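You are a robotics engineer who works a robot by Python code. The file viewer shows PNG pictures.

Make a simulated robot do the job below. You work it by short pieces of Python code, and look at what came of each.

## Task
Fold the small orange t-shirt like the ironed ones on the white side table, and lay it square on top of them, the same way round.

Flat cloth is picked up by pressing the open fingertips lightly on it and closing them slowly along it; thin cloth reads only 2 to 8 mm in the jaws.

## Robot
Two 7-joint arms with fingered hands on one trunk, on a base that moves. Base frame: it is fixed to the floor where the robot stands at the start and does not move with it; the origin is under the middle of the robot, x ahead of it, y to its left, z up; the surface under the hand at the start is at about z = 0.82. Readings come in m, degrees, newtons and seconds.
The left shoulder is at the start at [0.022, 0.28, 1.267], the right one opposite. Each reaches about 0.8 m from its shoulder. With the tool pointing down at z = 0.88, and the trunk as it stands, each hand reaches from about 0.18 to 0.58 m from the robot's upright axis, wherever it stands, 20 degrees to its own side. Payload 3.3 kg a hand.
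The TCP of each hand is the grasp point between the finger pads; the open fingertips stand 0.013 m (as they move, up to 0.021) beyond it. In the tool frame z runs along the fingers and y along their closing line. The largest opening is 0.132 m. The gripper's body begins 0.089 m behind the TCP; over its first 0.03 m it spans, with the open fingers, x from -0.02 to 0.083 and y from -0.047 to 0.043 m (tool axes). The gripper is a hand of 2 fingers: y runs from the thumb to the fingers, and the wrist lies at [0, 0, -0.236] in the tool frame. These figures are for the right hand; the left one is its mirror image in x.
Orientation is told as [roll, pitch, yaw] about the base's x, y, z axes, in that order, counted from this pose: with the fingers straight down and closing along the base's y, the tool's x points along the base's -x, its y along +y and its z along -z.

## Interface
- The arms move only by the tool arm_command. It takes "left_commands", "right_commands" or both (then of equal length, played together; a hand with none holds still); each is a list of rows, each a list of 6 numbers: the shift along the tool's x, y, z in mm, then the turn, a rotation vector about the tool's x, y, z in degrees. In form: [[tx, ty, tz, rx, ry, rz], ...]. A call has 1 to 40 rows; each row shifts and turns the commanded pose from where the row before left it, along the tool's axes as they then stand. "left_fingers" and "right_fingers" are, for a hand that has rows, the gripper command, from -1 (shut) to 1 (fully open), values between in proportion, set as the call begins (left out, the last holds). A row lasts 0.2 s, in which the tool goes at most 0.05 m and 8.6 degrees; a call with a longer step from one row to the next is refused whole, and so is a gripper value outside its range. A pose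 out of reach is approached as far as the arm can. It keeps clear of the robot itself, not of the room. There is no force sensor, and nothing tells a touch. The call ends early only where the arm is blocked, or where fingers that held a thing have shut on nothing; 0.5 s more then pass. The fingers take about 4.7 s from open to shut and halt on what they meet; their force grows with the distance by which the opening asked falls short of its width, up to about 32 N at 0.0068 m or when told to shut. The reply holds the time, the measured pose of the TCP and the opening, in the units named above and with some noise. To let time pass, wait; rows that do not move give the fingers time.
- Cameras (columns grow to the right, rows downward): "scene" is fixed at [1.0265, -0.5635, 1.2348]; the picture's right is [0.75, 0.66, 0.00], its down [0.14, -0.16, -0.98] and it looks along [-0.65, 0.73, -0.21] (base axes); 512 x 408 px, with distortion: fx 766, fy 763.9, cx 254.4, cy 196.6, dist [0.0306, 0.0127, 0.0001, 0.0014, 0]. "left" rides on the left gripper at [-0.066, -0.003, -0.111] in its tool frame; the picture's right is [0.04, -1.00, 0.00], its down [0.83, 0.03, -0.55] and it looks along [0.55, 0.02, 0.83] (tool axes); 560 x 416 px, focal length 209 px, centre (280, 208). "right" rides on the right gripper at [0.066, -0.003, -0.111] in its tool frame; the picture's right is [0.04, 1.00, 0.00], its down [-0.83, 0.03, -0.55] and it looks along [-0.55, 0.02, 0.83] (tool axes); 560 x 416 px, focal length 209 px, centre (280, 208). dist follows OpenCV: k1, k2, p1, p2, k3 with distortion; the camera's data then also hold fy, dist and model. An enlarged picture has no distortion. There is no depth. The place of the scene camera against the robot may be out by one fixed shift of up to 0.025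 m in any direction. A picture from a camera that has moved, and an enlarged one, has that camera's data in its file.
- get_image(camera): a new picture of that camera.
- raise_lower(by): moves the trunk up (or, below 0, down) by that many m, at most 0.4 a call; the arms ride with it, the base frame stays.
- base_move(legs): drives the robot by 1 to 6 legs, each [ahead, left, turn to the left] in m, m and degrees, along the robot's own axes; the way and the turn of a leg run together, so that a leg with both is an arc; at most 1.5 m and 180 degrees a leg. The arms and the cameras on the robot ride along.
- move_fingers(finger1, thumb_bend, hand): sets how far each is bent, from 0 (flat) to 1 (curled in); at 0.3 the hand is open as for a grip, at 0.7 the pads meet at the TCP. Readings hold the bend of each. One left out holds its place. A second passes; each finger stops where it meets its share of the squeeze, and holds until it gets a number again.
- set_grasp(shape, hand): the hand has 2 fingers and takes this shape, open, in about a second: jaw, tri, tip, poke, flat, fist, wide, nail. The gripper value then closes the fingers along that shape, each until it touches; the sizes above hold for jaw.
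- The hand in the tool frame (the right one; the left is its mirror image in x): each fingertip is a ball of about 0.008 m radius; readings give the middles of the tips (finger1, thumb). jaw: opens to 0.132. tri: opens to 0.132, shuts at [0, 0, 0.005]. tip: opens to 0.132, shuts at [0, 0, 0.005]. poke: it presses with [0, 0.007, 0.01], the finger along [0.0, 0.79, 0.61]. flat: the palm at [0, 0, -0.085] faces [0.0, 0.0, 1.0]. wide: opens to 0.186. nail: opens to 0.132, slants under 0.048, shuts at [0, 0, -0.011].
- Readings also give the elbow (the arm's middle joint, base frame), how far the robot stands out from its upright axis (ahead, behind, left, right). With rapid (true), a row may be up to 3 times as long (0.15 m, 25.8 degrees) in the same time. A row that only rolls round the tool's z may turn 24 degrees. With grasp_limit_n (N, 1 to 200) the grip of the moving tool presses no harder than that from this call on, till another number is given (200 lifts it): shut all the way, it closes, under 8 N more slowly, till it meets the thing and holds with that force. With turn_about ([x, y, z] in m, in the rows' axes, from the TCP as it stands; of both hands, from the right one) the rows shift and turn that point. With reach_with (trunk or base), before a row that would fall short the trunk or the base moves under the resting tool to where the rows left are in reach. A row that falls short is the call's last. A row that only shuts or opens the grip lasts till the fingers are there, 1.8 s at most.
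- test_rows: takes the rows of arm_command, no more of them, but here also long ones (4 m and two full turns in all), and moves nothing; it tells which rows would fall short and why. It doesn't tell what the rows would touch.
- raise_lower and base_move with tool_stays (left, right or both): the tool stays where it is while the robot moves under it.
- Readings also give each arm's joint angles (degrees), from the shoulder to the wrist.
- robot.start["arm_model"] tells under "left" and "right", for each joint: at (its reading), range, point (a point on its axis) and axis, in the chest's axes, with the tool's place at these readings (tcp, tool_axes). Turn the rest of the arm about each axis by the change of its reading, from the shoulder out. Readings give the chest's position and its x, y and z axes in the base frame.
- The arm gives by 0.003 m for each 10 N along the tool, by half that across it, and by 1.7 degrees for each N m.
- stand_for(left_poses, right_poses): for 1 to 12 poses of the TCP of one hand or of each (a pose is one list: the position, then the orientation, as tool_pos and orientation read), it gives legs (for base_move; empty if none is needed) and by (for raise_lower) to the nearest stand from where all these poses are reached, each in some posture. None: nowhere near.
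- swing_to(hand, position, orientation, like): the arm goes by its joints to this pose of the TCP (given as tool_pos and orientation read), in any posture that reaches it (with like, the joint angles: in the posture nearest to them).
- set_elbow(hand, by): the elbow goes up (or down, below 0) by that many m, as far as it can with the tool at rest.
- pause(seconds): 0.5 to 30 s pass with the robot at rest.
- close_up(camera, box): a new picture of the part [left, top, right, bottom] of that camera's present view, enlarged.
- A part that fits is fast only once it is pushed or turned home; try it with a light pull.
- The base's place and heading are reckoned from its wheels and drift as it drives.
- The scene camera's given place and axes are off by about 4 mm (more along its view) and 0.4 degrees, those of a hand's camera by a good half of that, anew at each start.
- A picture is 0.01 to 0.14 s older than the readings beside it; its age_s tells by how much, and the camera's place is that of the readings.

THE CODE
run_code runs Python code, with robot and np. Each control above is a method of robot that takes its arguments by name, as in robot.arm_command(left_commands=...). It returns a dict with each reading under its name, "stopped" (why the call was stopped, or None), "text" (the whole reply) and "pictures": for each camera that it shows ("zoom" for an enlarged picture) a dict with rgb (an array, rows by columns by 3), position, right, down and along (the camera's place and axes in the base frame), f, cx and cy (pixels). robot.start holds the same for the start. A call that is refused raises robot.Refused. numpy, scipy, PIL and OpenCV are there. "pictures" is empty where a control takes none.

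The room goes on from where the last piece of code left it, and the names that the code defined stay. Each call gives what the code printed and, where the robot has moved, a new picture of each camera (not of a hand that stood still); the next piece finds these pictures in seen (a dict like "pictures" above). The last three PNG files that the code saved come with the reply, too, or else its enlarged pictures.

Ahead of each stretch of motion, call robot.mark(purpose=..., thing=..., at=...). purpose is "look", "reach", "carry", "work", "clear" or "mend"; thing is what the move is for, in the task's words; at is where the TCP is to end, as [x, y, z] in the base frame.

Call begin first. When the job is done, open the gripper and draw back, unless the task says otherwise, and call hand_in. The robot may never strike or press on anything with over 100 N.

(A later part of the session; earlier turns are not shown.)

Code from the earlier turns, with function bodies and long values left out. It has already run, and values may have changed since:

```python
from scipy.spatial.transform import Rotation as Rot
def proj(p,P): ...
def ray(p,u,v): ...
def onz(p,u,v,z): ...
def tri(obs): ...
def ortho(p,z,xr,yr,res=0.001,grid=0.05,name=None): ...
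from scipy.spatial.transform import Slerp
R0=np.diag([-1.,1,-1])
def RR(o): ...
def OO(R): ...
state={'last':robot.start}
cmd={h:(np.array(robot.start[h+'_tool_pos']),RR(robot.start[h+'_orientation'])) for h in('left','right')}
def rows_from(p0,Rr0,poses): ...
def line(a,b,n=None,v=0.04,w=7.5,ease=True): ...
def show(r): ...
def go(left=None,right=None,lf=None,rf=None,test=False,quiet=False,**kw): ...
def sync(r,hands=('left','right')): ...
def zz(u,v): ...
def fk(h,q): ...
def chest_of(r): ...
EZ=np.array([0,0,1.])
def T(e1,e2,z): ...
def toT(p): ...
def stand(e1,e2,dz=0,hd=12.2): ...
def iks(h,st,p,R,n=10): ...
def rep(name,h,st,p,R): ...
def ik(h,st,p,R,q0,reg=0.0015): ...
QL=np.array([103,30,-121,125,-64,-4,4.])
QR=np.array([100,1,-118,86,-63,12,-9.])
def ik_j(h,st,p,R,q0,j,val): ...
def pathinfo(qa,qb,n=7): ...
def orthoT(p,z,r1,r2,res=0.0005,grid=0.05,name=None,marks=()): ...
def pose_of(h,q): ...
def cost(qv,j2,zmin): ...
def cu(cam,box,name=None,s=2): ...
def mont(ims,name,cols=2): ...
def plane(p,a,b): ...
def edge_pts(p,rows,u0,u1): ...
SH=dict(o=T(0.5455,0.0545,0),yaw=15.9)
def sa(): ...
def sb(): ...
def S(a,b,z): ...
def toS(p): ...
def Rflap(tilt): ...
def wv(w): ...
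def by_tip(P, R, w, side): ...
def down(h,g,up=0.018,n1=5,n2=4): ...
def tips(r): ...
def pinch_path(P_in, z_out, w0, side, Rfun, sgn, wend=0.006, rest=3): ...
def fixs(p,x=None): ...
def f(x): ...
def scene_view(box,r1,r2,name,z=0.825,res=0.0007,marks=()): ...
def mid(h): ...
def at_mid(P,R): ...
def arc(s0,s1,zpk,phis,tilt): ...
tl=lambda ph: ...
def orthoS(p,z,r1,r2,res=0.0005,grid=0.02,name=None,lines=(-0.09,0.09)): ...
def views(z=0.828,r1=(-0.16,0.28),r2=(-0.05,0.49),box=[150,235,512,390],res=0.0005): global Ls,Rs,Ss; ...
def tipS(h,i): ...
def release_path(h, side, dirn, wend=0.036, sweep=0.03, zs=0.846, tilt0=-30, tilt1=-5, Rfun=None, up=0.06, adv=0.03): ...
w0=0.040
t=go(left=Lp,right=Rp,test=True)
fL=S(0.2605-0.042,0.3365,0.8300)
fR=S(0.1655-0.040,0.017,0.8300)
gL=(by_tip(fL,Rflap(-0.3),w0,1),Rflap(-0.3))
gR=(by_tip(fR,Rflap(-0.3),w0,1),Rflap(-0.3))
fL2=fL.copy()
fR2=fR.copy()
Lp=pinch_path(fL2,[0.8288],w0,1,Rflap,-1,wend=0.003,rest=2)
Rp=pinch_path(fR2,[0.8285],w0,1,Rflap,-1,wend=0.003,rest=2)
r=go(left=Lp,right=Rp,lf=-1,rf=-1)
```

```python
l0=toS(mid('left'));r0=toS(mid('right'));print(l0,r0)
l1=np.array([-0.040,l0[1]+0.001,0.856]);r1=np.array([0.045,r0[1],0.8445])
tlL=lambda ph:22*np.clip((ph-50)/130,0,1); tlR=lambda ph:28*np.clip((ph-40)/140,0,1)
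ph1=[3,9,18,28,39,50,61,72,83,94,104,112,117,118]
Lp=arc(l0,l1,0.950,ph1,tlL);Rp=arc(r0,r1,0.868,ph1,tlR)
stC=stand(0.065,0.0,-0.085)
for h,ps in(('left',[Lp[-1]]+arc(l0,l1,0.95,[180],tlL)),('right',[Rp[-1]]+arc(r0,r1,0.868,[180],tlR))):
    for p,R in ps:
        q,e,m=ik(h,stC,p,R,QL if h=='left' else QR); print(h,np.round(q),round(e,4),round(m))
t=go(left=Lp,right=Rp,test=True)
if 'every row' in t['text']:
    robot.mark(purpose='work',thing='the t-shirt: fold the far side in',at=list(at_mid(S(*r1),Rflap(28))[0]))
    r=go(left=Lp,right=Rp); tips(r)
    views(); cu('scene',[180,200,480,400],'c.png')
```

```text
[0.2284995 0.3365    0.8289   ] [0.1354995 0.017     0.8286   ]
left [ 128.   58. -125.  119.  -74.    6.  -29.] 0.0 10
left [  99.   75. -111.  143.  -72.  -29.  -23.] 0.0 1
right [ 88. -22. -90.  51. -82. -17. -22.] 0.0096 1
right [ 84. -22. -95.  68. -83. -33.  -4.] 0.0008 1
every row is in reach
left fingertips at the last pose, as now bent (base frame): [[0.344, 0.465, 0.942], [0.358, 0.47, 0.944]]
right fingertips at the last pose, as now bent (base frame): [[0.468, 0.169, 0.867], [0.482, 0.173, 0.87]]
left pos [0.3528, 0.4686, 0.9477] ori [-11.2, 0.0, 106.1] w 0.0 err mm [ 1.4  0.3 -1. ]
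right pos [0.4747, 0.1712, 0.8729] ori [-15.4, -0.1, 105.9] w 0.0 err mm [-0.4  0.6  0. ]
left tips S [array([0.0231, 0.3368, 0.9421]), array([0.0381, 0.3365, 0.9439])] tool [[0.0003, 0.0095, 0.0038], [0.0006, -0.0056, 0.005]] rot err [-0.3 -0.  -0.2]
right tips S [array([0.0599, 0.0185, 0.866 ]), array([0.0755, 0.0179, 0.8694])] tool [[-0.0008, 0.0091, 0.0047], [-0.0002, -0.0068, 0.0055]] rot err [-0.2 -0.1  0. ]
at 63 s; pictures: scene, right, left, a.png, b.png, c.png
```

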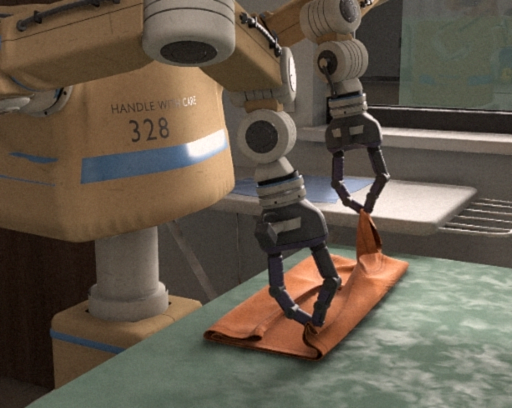

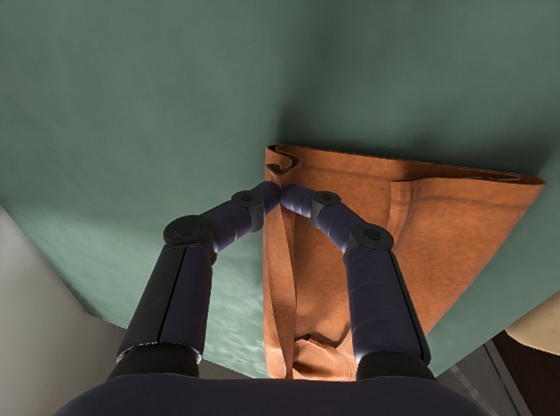

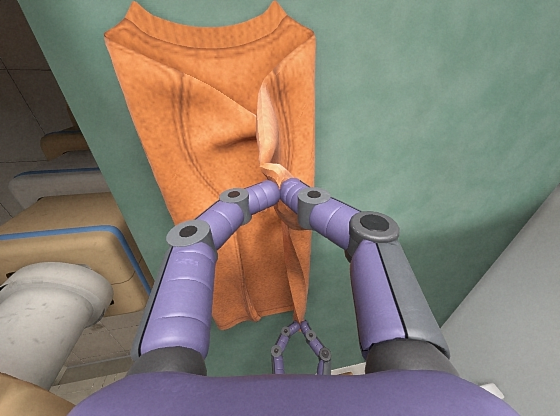

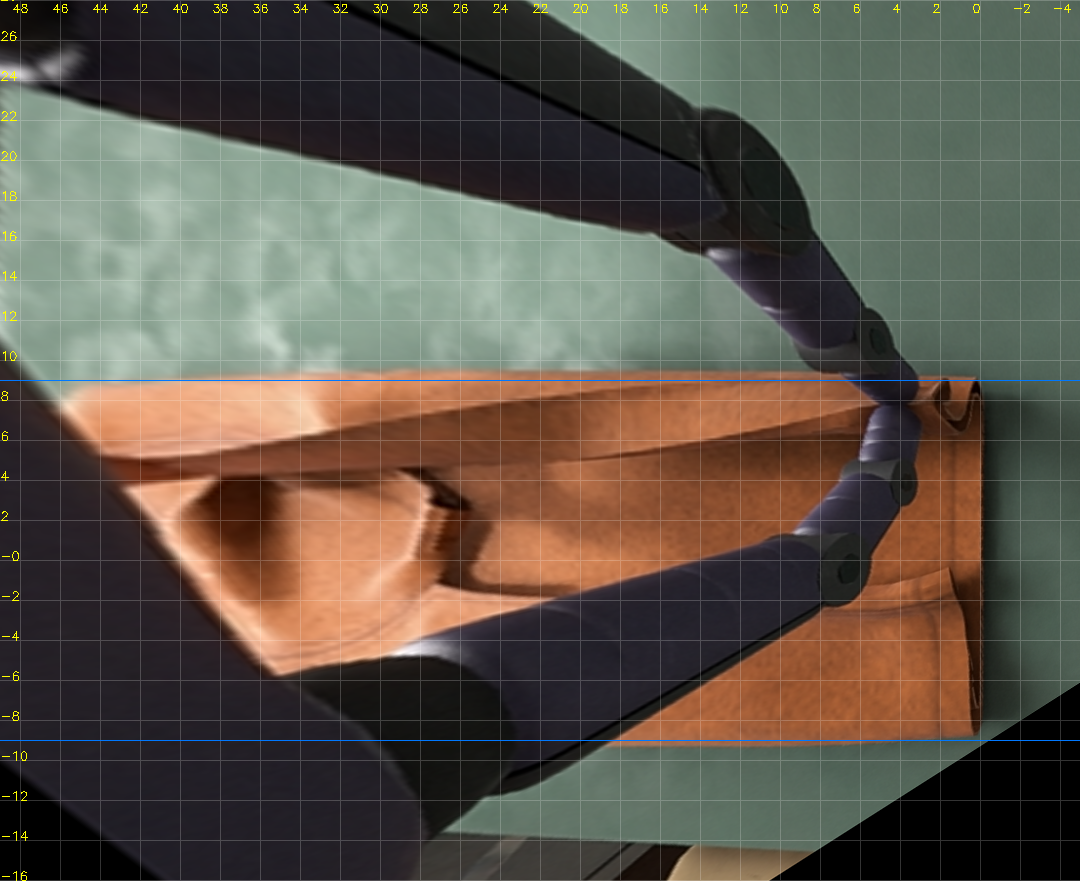

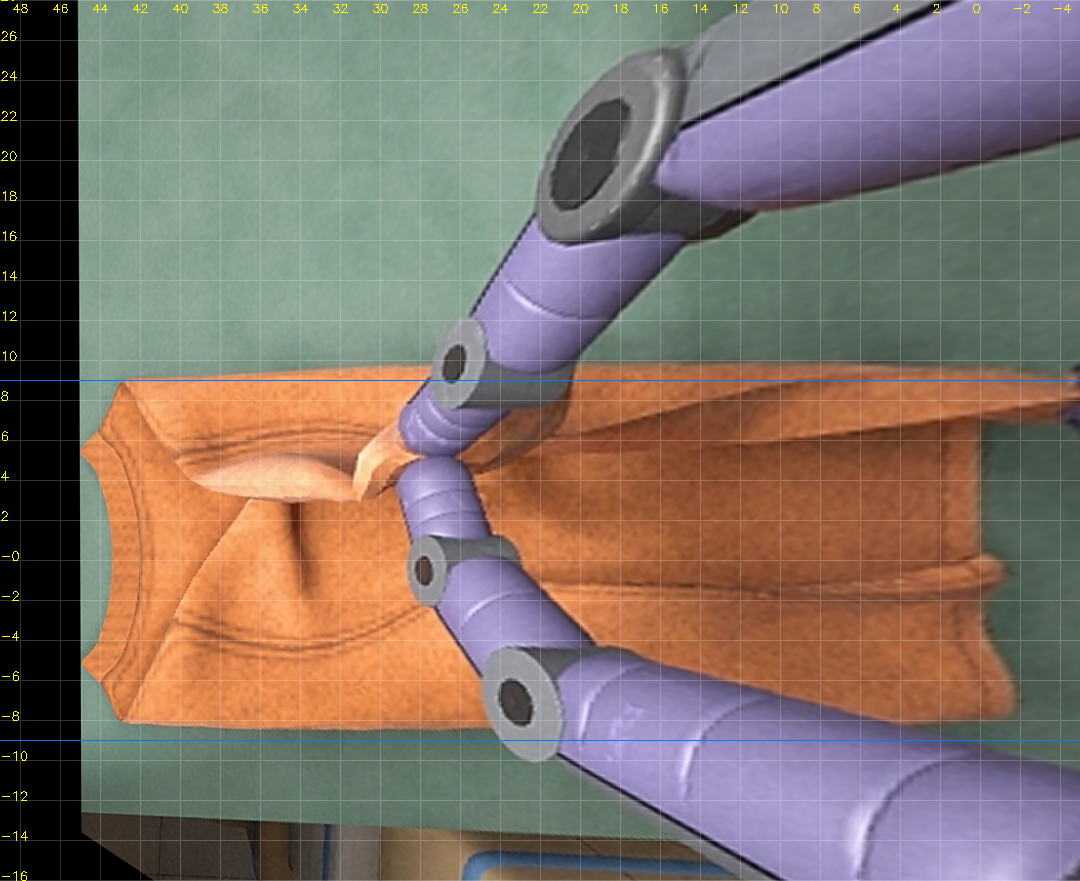

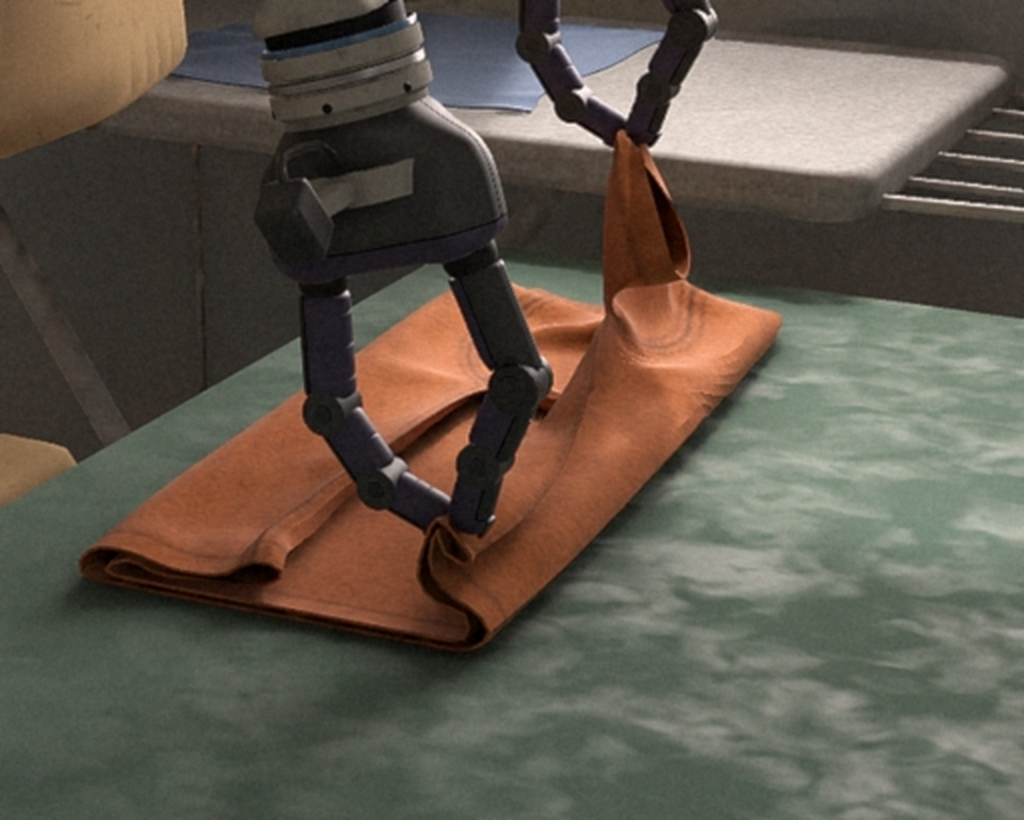

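```python
def chk(st,items):
    out=[]
    for h,(p,R) in items:
        q,e,m=ik(h,st,p,R,QL if h=='left' else QR); out.append(round(m) if e<0.001 else f'X{e*1000:.0f}')
    return out
endL=lambda t:at_mid(S(*l1),Rflap(t)); endR=lambda t:at_mid(S(*r1),Rflap(t))
items=[('left',cmd['left']),('right',cmd['right']),('left',endL(10)),('left',endL(20)),('right',endR(15)),('right',endR(28))]
for e1,e2 in [(0.132,0.153),(0.09,0.05),(0.06,0.05),(0.06,0.1),(0.03,0.1),(0.03,0.15)]:
    print((e1,e2),chk(stand(e1,e2,-0.085),items))
def Rend(h,tb=0,ta=0,yaw=None):
    # closing along b; tb>0: fingers point to +b; ta>0: fingers point to +a
    y=SH['yaw'] if yaw is None else yaw
    return Rot.from_euler('z',y,degrees=True).as_matrix()@Rot.from_euler('x',tb,degrees=True).as_matrix()@Rot.from_euler('y',-ta,degrees=True).as_matrix()@R0
print(Rend('l',20,0)[:,2],sb())
for dz in (-0.085,):
  for e1 in (0.06,0.10):
    for hd in (12.2,):
      for rel in (-0.15,-0.1,-0.05,0,0.05,0.1,0.15):
        st_=stand(e1,0,dz,hd)
        print(e1,rel,chk(st_,[('left',(T(0.49,rel,0.84),Rend('left',0,-3))),('right',(T(0.365,rel,0.84),Rend('right',0,3))),('left',(T(0.49,rel,0.98),Rend('left',0,-3))),('right',(T(0.365,rel,0.98),Rend('right',0,3)))]))
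```

```text
(0.132, 0.153) [4, 21, 'X21', 'X42', 21, 15]
(0.09, 0.05) [12, 7, 2, 'X21', 7, 5]
(0.06, 0.05) [14, 6, 9, 'X1', 7, 7]
(0.06, 0.1) [16, 16, 8, 'X4', 17, 15]
(0.03, 0.1) [17, 15, 16, 7, 16, 17]
(0.03, 0.15) [19, 21, 17, 8, 21, 20]
[-0.09369957  0.3289349  -0.93969262] [-0.27395922  0.96174131  0.        ]
0.06 -0.15 ['X77', 22, 'X74', 18]
0.06 -0.1 ['X52', 22, 'X49', 23]
0.06 -0.05 ['X29', 18, 'X26', 22]
0.06 0 ['X7', 9, 'X4', 13]
0.06 0.05 [10, 1, 10, 3]
0.06 0.1 [20, 'X24', 19, 'X20']
0.06 0.15 [21, 'X51', 20, 'X48']
0.1 -0.15 ['X67', 14, 'X64', 9]
0.1 -0.1 ['X41', 21, 'X39', 16]
0.1 -0.05 ['X17', 16, 'X15', 22]
0.1 0 [4, 8, 5, 13]
0.1 0.05 [15, 1, 15, 4]
0.1 0.1 [22, 'X25', 23, 'X19']
0.1 0.15 [22, 'X52', 22, 'X47']
at 63 s; pictures: none, as the robot has not moved
```

```python
items=[('left',cmd['left']),('right',cmd['right']),('left',endL(10)),('left',endL(18)),('right',endR(25))]
hem=lambda tb,ta:[('left',(S(0.063,0.02,0.84),Rend('left',tb,ta-3))),('right',(S(-0.06,0.02,0.84),Rend('right',tb,ta+3)))]
for dz in (-0.085,0.0):
    for e1,e2 in [(0.07,0.04),(0.07,0.07),(0.09,0.04)]:
        s_=stand(e1,e2,dz); print(dz,(e1,e2),chk(s_,items),chk(s_,hem(5,0)),chk(s_,hem(5,15)),chk(s_,hem(5,25)))
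```

```text
-0.085 (0.07, 0.04) [13, 5, 7, 'X2', 5] ['X6', 11] [6, 6] [6, 1]
-0.085 (0.07, 0.07) [14, 11, 6, 'X6', 10] ['X18', 17] [1, 10] [1, 2]
-0.085 (0.09, 0.04) [12, 5, 2, 'X15', 4] [1, 11] [7, 4] [6, 'X7']
0.0 (0.07, 0.04) [16, 5, 18, 12, 9] ['X13', 11] [5, 8] [8, 3]
0.0 (0.07, 0.07) [17, 11, 17, 11, 13] ['X26', 17] [3, 13] [4, 7]
0.0 (0.09, 0.04) [15, 5, 14, 8, 7] ['X7', 11] [7, 6] [8, 1]
at 63 s; pictures: none, as the robot has not moved
```

```python
for dz in (-0.085,0.0):
  for e1,ta in ((0.05,20),(0.07,20),(0.05,30)):
      s_=stand(e1,0,dz)
      print(dz,e1,ta,'L',[chk(s_,[('left',(T(0.49,rel,0.86),Rend('left',0,ta-3)))])[0] for rel in(-0.12,-0.08,-0.04,0)],'R',[chk(s_,[('right',(T(0.365,rel,0.86),Rend('right',0,ta+3)))])[0] for rel in(0.0,0.04,0.08,0.12)])
```

```text
-0.085 0.05 20 L ['X45', 'X24', 'X3', 7] R [3, 'X4', 'X21', 'X39']
-0.085 0.07 20 L ['X42', 'X21', 1, 7] R [1, 'X9', 'X26', 'X43']
-0.085 0.05 30 L ['X39', 'X19', 1, 6] R ['X9', 'X21', 'X34', 'X48']
0.0 0.05 20 L ['X37', 'X16', 1, 7] R [4, 1, 'X15', 1]
0.0 0.07 20 L ['X34', 'X13', 1, 8] R [1, 'X6', 'X20', 2]
0.0 0.05 30 L ['X24', 'X1', 6, 9] R ['X6', 'X14', 'X22', 4]
at 63 s; pictures: none, as the robot has not moved
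```

```python
def base_to(e1,e2,stay=None,hd=None):
    x,y,h=state['last']['robot x, y, heading']; d=T(e1,e2,0)[:2]-np.array([x,y]); dh=0 if hd is None else hd-h
    a=np.radians(h+dh/2); leg=[float(d@[np.cos(a),np.sin(a)]),float(d@[-np.sin(a),np.cos(a)]),float(dh)]
    old=state['last']; r=robot.base_move(legs=[leg],**({'tool_stays':stay} if stay else {})); state['last']=r
    x2,y2,h2=r['robot x, y, heading']; print('base T',np.round(toT(np.array([x2,y2,0]))[:2],4),h2,'stopped',r['stopped'])
    if not stay:
        Rz=Rot.from_euler('z',h2-h,degrees=True).as_matrix()
        for k in cmd: cmd[k]=(np.array([x2,y2,0])+Rz@(cmd[k][0]-np.array([x,y,0])),Rz@cmd[k][1])
    for k in cmd: print(k,'err',np.round((np.array(r[k+'_tool_pos'])-cmd[k][0])*1000,1),r[k+'_joint angles'])
    return r
robot.mark(purpose='work',thing='the t-shirt: fold the far side in (step aside)',at=list(cmd['right'][0]))
r=base_to(0.075,0.047,'both')
l1=np.array([-0.038,l0[1]+0.001,0.857]);r1=np.array([0.046,r0[1],0.8445])
ph2=[124,133,144,155,165,173,178,180]
Lp=arc(l0,l1,0.950,ph2,lambda ph:11.5);Rp=arc(r0,r1,0.868,ph2,tlR)
t=go(left=Lp,right=Rp,test=True)
```

```text
base T [0.0735 0.0402] 12.7 stopped None
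left err [ 2.7 -0.6 -0.9] [128.3, 51.3, -121.3, 125.6, -72.9, 5.7, -15.7]
right err [ 1.5 -0.1 -0.4] [104.3, -15.6, -111.3, 75.6, -68.2, 1.9, -0.9]
every row is in reach
left fingertips at the last pose, as now bent (base frame): [[0.28, 0.447, 0.856], [0.294, 0.451, 0.858]]
right fingertips at the last pose, as now bent (base frame): [[0.448, 0.162, 0.841], [0.461, 0.166, 0.847]]
at 67 s; pictures: scene
```

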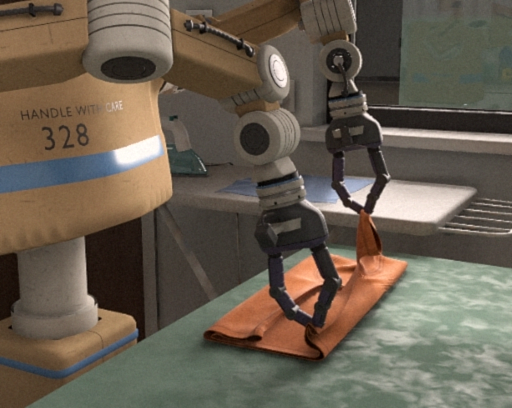

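```python
robot.mark(purpose='work',thing='the t-shirt: fold the far side in',at=list(Rp[-1][0]))
r=go(left=Lp,right=Rp); tips(r)
views(r1=(-0.16,0.16)); mont([cu('right',[200,110,400,260]),cu('left',[160,80,400,264]),cu('scene',[250,300,340,372]),cu('scene',[290,230,420,334])],'c.png')
```

```text
left pos [0.2871, 0.4489, 0.8609] ori [-11.4, -0.1, 106.2] w 0.0 err mm [ 2.4 -0.7 -1. ]
right pos [0.4529, 0.1644, 0.8485] ori [-27.9, -0.2, 106.0] w 0.0 err mm [ 0.9  0.4 -0.4]
left tips S [array([-0.0455,  0.3358,  0.8553]), array([-0.0304,  0.3356,  0.8571])] tool [[0.0003, 0.0095, 0.0038], [0.0006, -0.0056, 0.005]] rot err [-0.1 -0.2 -0.3]
right tips S [array([0.0399, 0.017 , 0.841 ]), array([0.0532, 0.0174, 0.8468])] tool [[0.0002, 0.0077, 0.0044], [-0.0002, -0.0068, 0.0055]] rot err [-0.1 -0.2  0. ]
at 69 s; pictures: scene, right, left, a.png, b.png, c.png
```

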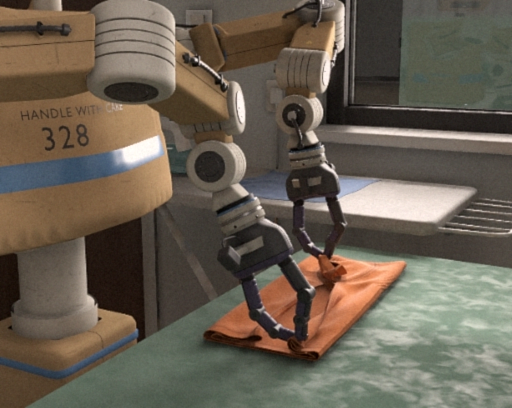

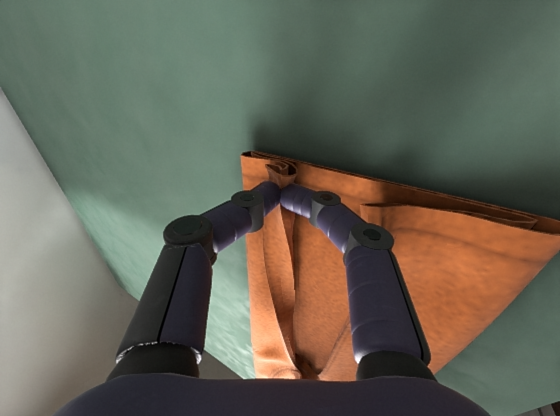

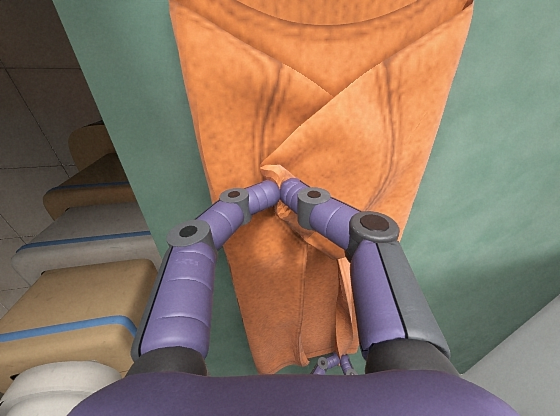

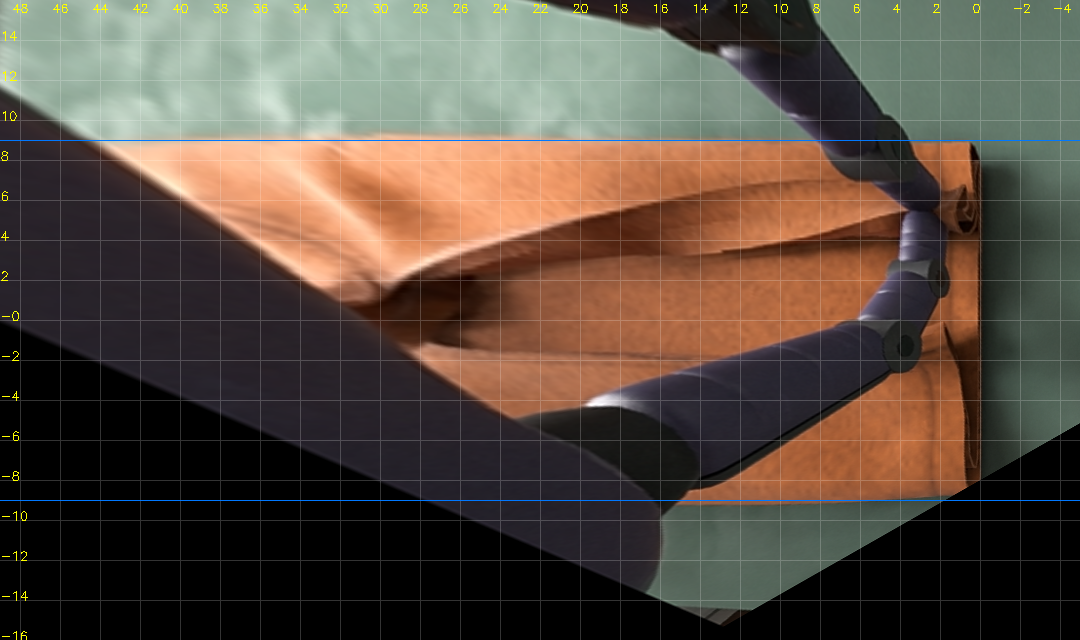

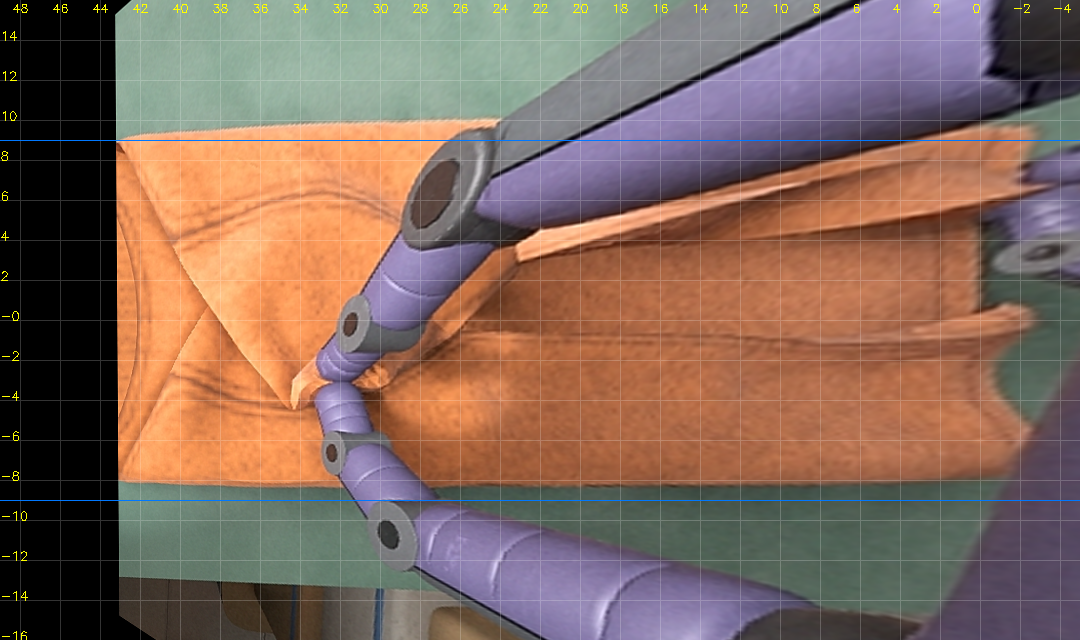

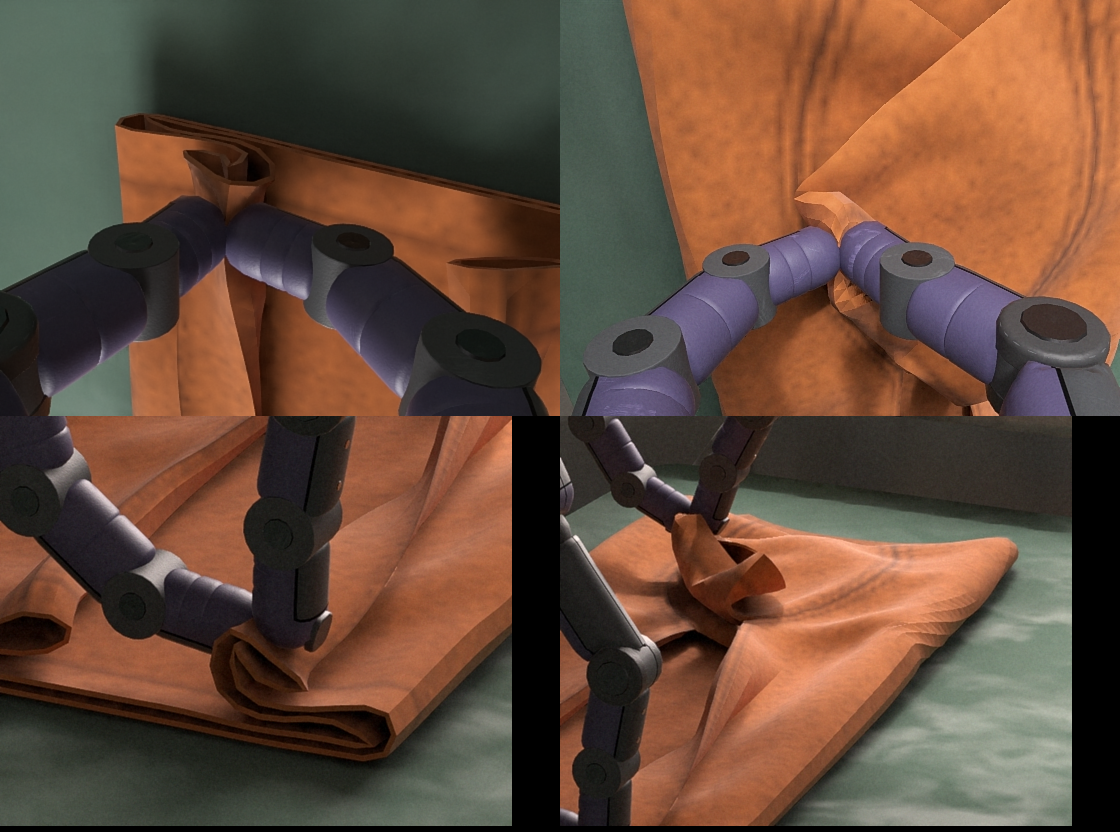

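```python
Lp=release_path('left',-1,-sa(),wend=0.028,sweep=0.036,zs=0.857,tilt0=11.5,tilt1=-2,Rfun=Rflap)[:8]
Rp=release_path('right',-1,-sa(),wend=0.028,sweep=0.04,zs=0.8455,tilt0=28,tilt1=3,Rfun=Rflap)[:8]
t=go(left=Lp,right=Rp,test=True)
if 'every row' in t['text']:
    robot.mark(purpose='clear',thing='the t-shirt: let go of the far side',at=list(Rp[-1][0]))
    r=go(left=Lp,right=Rp,lf=wv(0.028),rf=wv(0.028)); tips(r)
    views(r1=(-0.16,0.16)); mont([cu('right',[180,110,400,280]),cu('left',[160,80,400,264]),cu('scene',[230,290,340,378]),cu('scene',[290,230,420,334])],'c.png')
```

```text
every row is in reach
left fingertips at the last pose, as now bent (base frame): [[0.231, 0.433, 0.861], [0.246, 0.437, 0.86]]
right fingertips at the last pose, as now bent (base frame): [[0.395, 0.147, 0.849], [0.409, 0.151, 0.848]]
left pos [0.2404, 0.4358, 0.8651] ori [0.5, -0.1, 106.3] w 0.0298 err mm [ 2.9 -0.3 -0.1]
right pos [0.4028, 0.1494, 0.8523] ori [-0.8, -0.2, 105.8] w 0.0277 err mm [ 1.5 -0.2 -0.9]
left tips S [array([-0.1076,  0.3352,  0.8598]), array([-0.0619,  0.3356,  0.8602])] tool [[0.001, 0.0222, 0.0055], [0.0009, -0.0235, 0.0047]] rot err [-0.  -0.1 -0.4]
right tips S [array([-0.0287,  0.0163,  0.8471]), array([0.0141, 0.0161, 0.8488])] tool [[0.0002, 0.0211, 0.0049], [0.0003, -0.0217, 0.0038]] rot err [ 0.1 -0.2  0.1]
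at 71 s; pictures: scene, right, left, a.png, b.png, c.png
```

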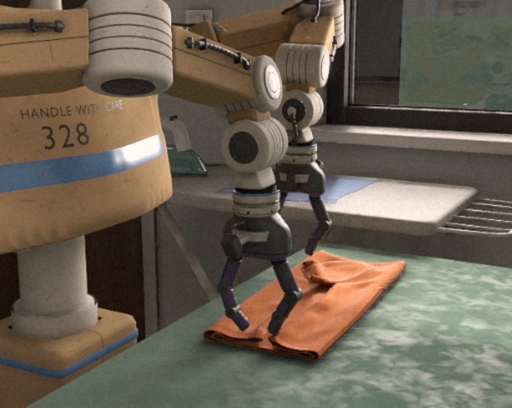

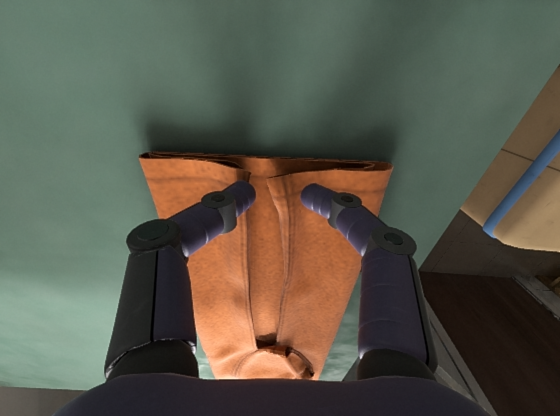

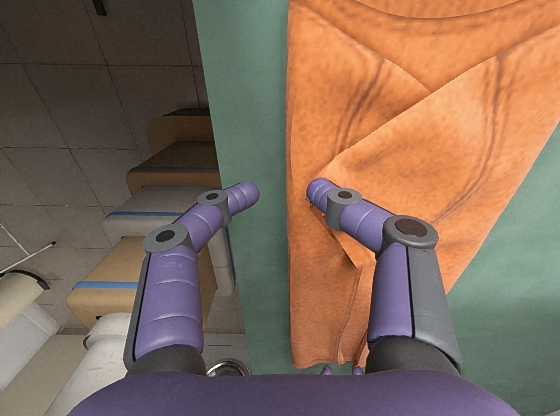

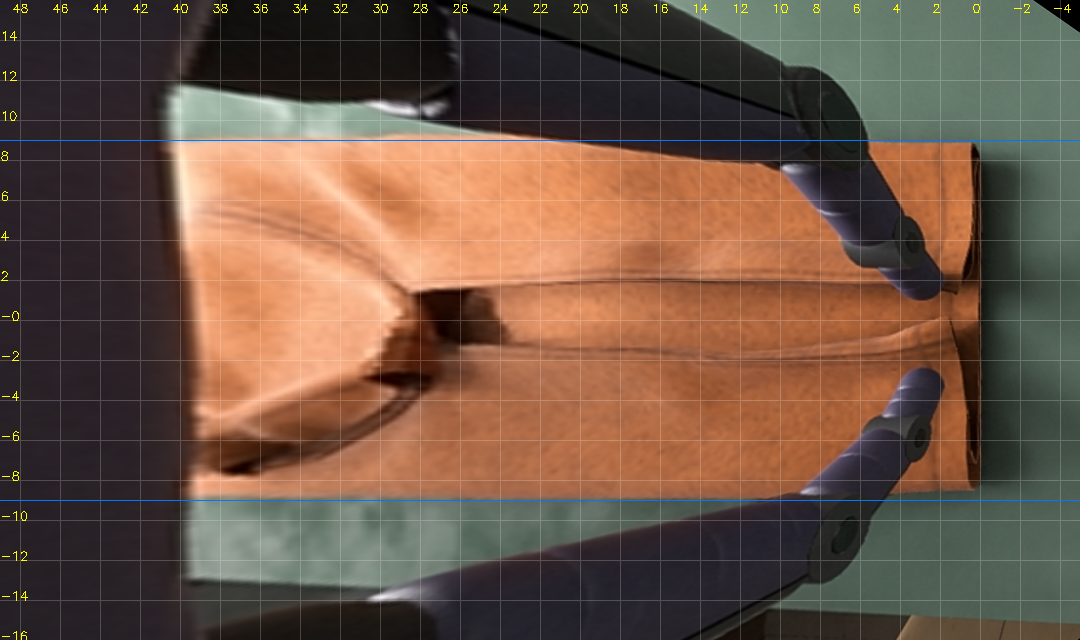

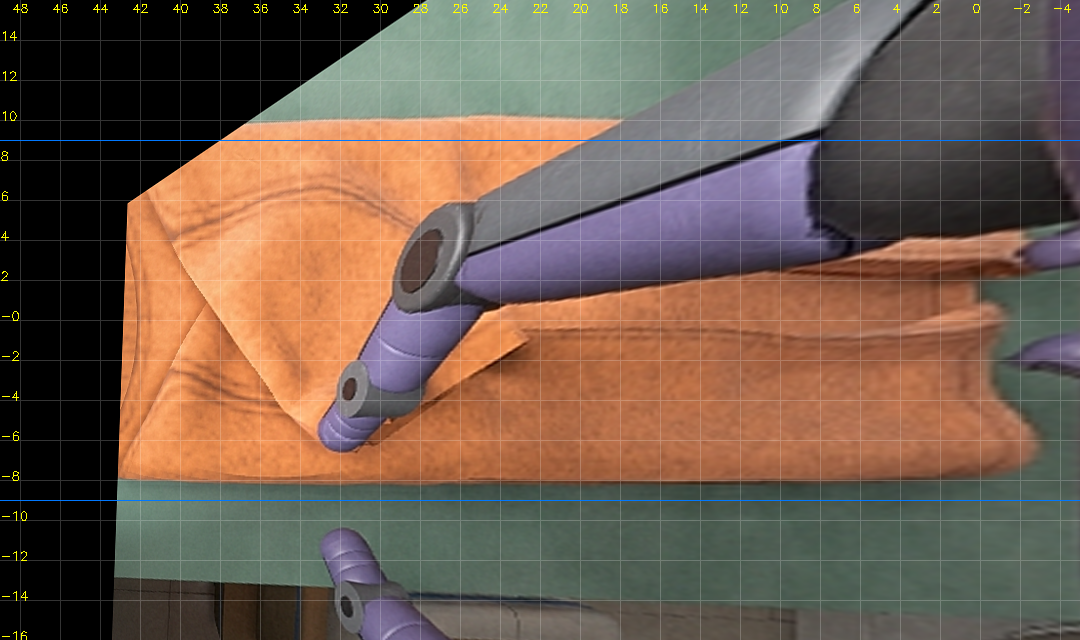

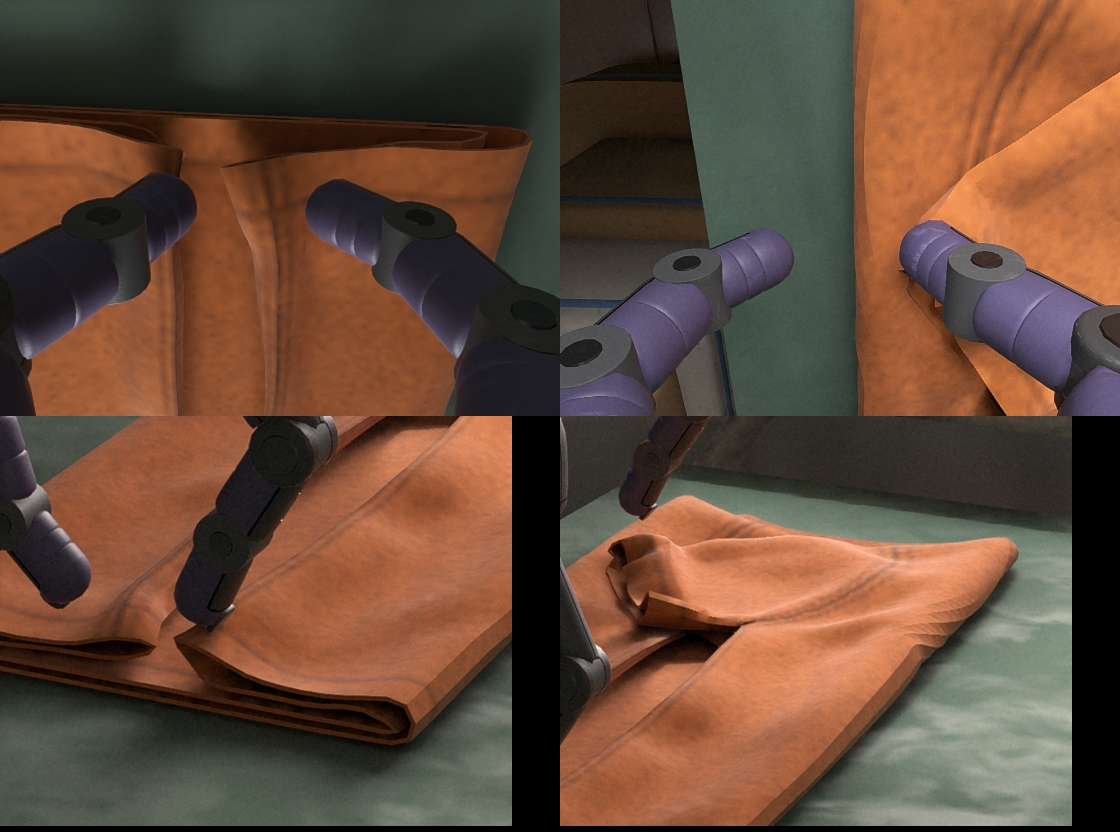

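```python
for dz in (-0.085,-0.04,0.0):
    s_=stand(0.0735,0.040,dz,12.7)
    print('dz',dz,'L',[(tb,ta,chk(s_,[('left',(S(0.062,0.012,0.837),Rend('left',tb,ta)))])[0]) for tb in(3,0) for ta in(0,6,12)])
    print('      R',[(tb,ta,chk(s_,[('right',(S(-0.058,0.04,0.837),Rend('right',tb,ta)))])[0]) for tb in(3,8) for ta in(4,10,16)])
    print('   lift',chk(s_,[('left',(S(0.062,-0.08,1.02),Rend('left',-30,5))),('right',(S(-0.058,-0.08,1.02),Rend('right',-5,8))),('right',(S(-0.058,-0.08,1.02),Rend('right',-20,8)))]))
```

```text
dz -0.085 L [(3, 0, 1), (3, 6, 5), (3, 12, 7), (0, 0, 6), (0, 6, 9), (0, 12, 10)]
      R [(3, 4, 6), (3, 10, 4), (3, 16, 2), (8, 4, 11), (8, 10, 10), (8, 16, 7)]
   lift [24, 22, 7]
dz -0.04 L [(3, 0, 'X3'), (3, 6, 4), (3, 12, 6), (0, 0, 4), (0, 6, 8), (0, 12, 10)]
      R [(3, 4, 5), (3, 10, 4), (3, 16, 2), (8, 4, 11), (8, 10, 10), (8, 16, 8)]
   lift [25, 22, 5]
dz 0.0 L [(3, 0, 'X8'), (3, 6, 2), (3, 12, 6), (0, 0, 1), (0, 6, 7), (0, 12, 10)]
      R [(3, 4, 6), (3, 10, 5), (3, 16, 4), (8, 4, 12), (8, 10, 11), (8, 16, 10)]
   lift [24, 20, 3]
at 71 s; pictures: none, as the robot has not moved
```

```python
def bez(P,R0_,R1_,n,rot=(0,1),ease=True):
    P=[np.asarray(p,float) for p in P]; from math import comb
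    N=len(P)-1; u=np.linspace(0,1,200); C=sum(comb(N,i)*((1-u)**(N-i)*u**i)[:,None]*P[i] for i in range(N+1))
    L=np.r_[0,np.cumsum(np.linalg.norm(np.diff(C,axis=0),axis=1))]; L/=max(L[-1],1e-9)
    s=np.arange(1,n+1)/n
    if ease:
        a_=0.2; vm=1/(1-a_); s=np.where(s<a_,vm*s*s/(2*a_),np.where(s>1-a_,1-vm*(1-s)**2/(2*a_),vm*(s-a_/2)))
    sl=Slerp([0,1],Rot.from_matrix([R0_,R1_])); t=np.arange(1,n+1)/n
    return [(np.array([np.interp(k,L,C[:,j]) for j in range(3)]),sl(float(np.clip((tt-rot[0])/(rot[1]-rot[0]),0,1))).as_matrix()) for k,tt in zip(s,t)]
w0=0.046
RL=Rend('left',1.5,8);RRt=Rend('right',4,6)
hL=S(0.061,0.045,0.8315);hR=S(-0.057,0.045,0.8335)
gL=(by_tip(hL,RL,w0,1),RL);gR=(by_tip(hR,RRt,w0,1),RRt)
pl,pr=cmd['left'][0],cmd['right'][0]
Lp=bez([pl,pl+0.07*EZ+0.03*sa(),S(0.10,0.2,0.92),gL[0]+0.035*EZ],cmd['left'][1],RL,16,rot=(0.08,0.9))
Rp=bez([pr,pr+0.06*EZ,gR[0]+0.06*EZ,gR[0]+0.035*EZ],cmd['right'][1],RRt,16,rot=(0.12,0.9))
t=go(left=Lp,right=Rp,test=True)
if 'every row' in t['text']:
    robot.mark(purpose='reach',thing='the t-shirt: hem corners',at=list(gR[0]))
    r=go(left=Lp,right=Rp,lf=wv(w0),rf=wv(w0)); tips(r); print(r['left_joint angles'],r['right_joint angles'])
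    views(r1=(-0.16,0.16)); cu('scene',[180,200,480,400],'c.png')
```

```text
every row is in reach
left fingertips at the last pose, as now bent (base frame): [[0.468, 0.188, 0.865], [0.48, 0.144, 0.864]]
right fingertips at the last pose, as now bent (base frame): [[0.352, 0.153, 0.867], [0.364, 0.112, 0.865]]
left pos [0.4733, 0.1658, 0.8693] ori [1.5, -8.0, 16.0] w 0.0462 err mm [ 4.3  0.7 -1.3]
right pos [0.3574, 0.1319, 0.8706] ori [4.2, -6.0, 15.5] w 0.0458 err mm [ 1.7 -0.8 -0.7]
left tips S [array([0.0648, 0.0434, 0.8652]), array([ 0.0649, -0.0192,  0.8643])] tool [[0.0003, 0.0304, 0.0049], [0.0005, -0.0322, 0.0041]] rot err [-0.   0.  -0.3]
right tips S [array([-0.0552,  0.0436,  0.8681]), array([-0.0557, -0.0193,  0.8641])] tool [[-0.0004, 0.0313, 0.0049], [0.0, -0.0317, 0.0042]] rot err [-0.2 -0.  -0. ]
[106.3, -14.8, -116.0, 72.0, -67.3, 14.2, -88.7] [104.1, -9.3, -103.6, 103.7, -70.2, 0.9, 110.0]
at 76 s; pictures: scene, right, left, a.png, b.png, c.png
```

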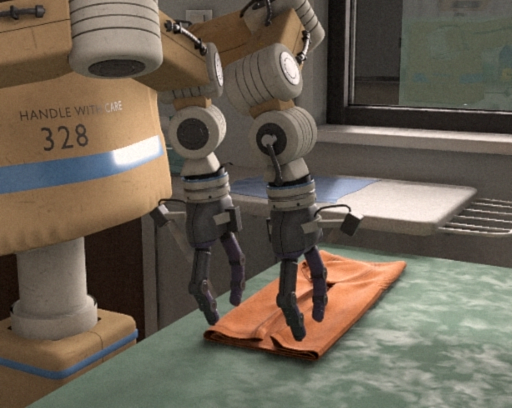

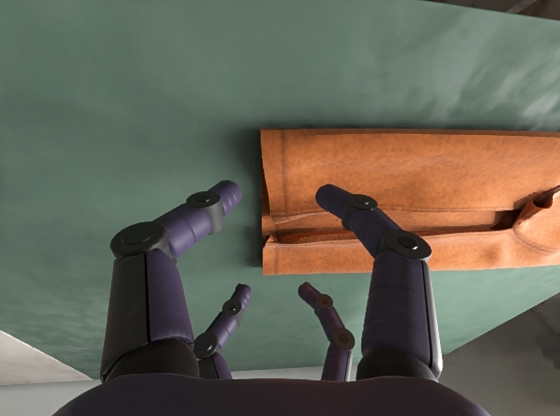

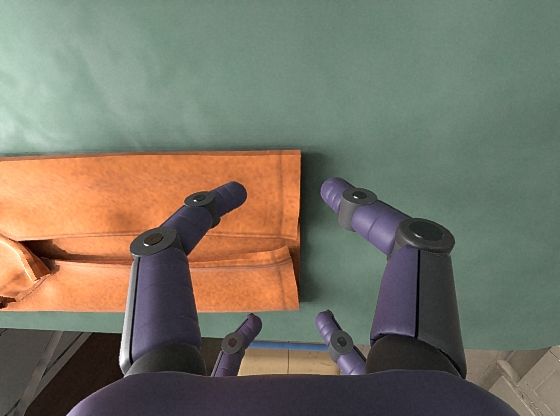

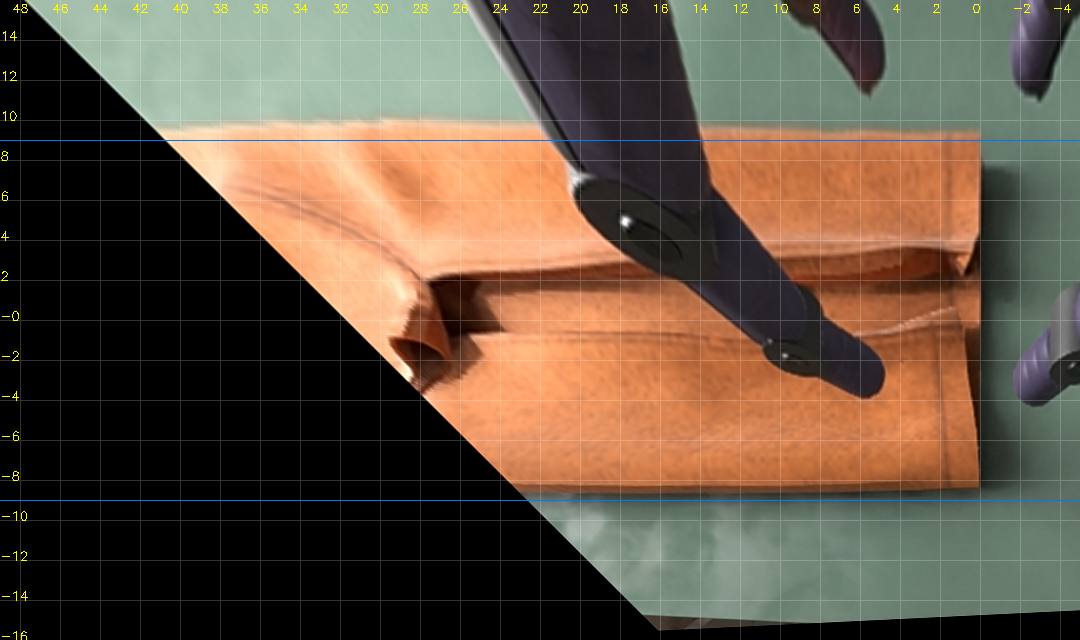

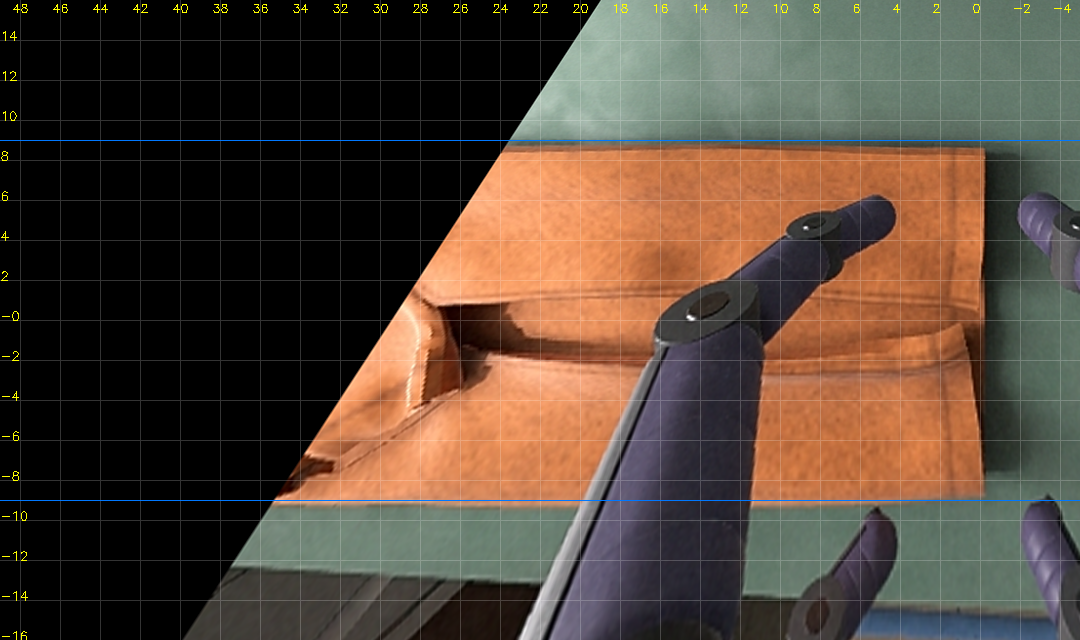

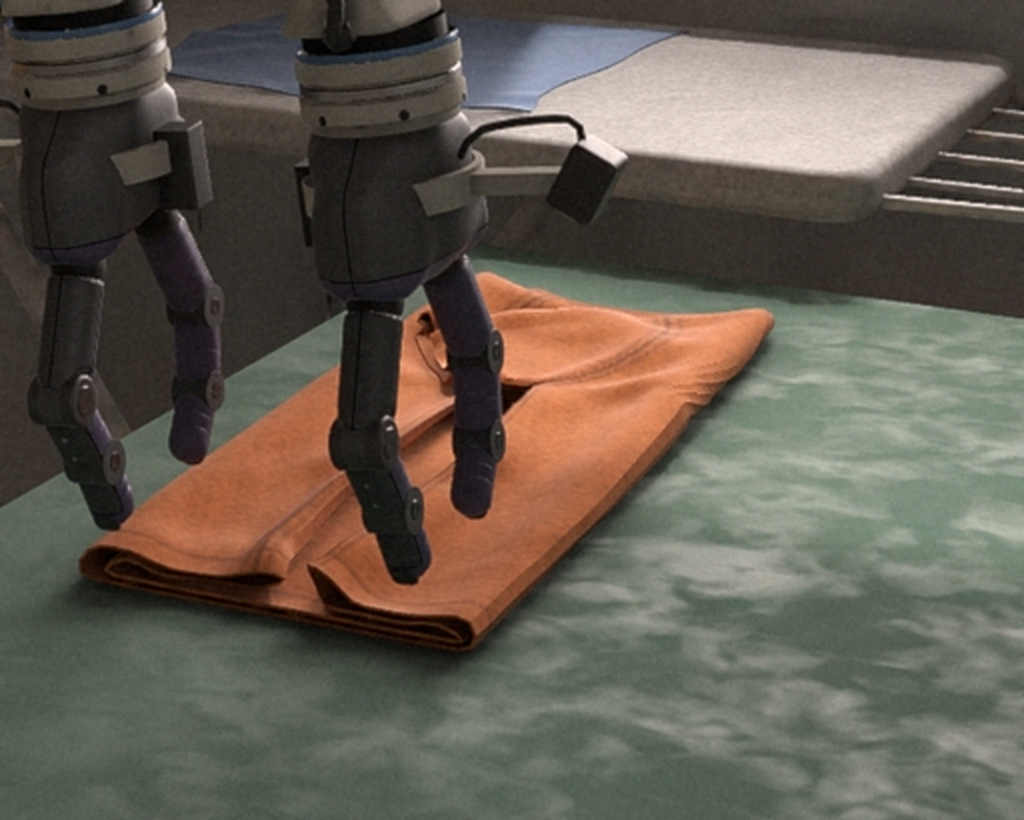

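```python
r=state['last']
for h in cmd: cmd[h]=(np.array(r[h+'_tool_pos']),cmd[h][1])
hL=S(0.061,0.044,0.8318);hR=S(-0.057,0.044,0.8328)
RL=Rend('left',1.8,8);RRt=Rend('right',2.8,6)
gL=(by_tip(hL,RL,w0,1),RL);gR=(by_tip(hR,RRt,w0,1),RRt)
Lp=line(cmd['left'],gL,n=5);Rp=line(cmd['right'],gR,n=5)
t=go(left=Lp,right=Rp,test=True)
if 'every row' in t['text']:
    r=go(left=Lp,right=Rp); tips(r); print(r['left_joint angles'],r['right_joint angles'])
    mont([cu('right',[200,130,360,250]),cu('left',[200,130,360,250]),cu('scene',[185,300,265,364]),cu('scene',[255,310,335,374])],'a.png')
```

```text
every row is in reach
left fingertips at the last pose, as now bent (base frame): [[0.462, 0.193, 0.832], [0.479, 0.133, 0.83]]
right fingertips at the last pose, as now bent (base frame): [[0.348, 0.162, 0.833], [0.365, 0.103, 0.831]]
left pos [0.4696, 0.1642, 0.8361] ori [1.9, -8.2, 15.9] w 0.0468 err mm [0.3 0.1 0.3]
right pos [0.3561, 0.1326, 0.8368] ori [3.2, -6.2, 15.6] w 0.0464 err mm [0.1 0.8 0.6]
left tips S [array([0.0609, 0.0429, 0.8322]), array([ 0.0624, -0.0195,  0.8312])] tool [[0.0003, 0.0304, 0.0049], [-0.0011, -0.032, 0.004]] rot err [-0.1 -0.2 -0.3]
right tips S [array([-0.0563,  0.0446,  0.8337]), array([-0.0567, -0.0183,  0.8309])] tool [[-0.0004, 0.0313, 0.0049], [0.0, -0.0317, 0.0042]] rot err [-0.4 -0.2 -0. ]
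[100.7, -15.2, -114.7, 69.9, -69.1, 8.7, -90.4] [100.7, -11.5, -107.0, 101.0, -69.0, -2.1, 109.1]
at 77 s; pictures: scene, right, left, a.png
```

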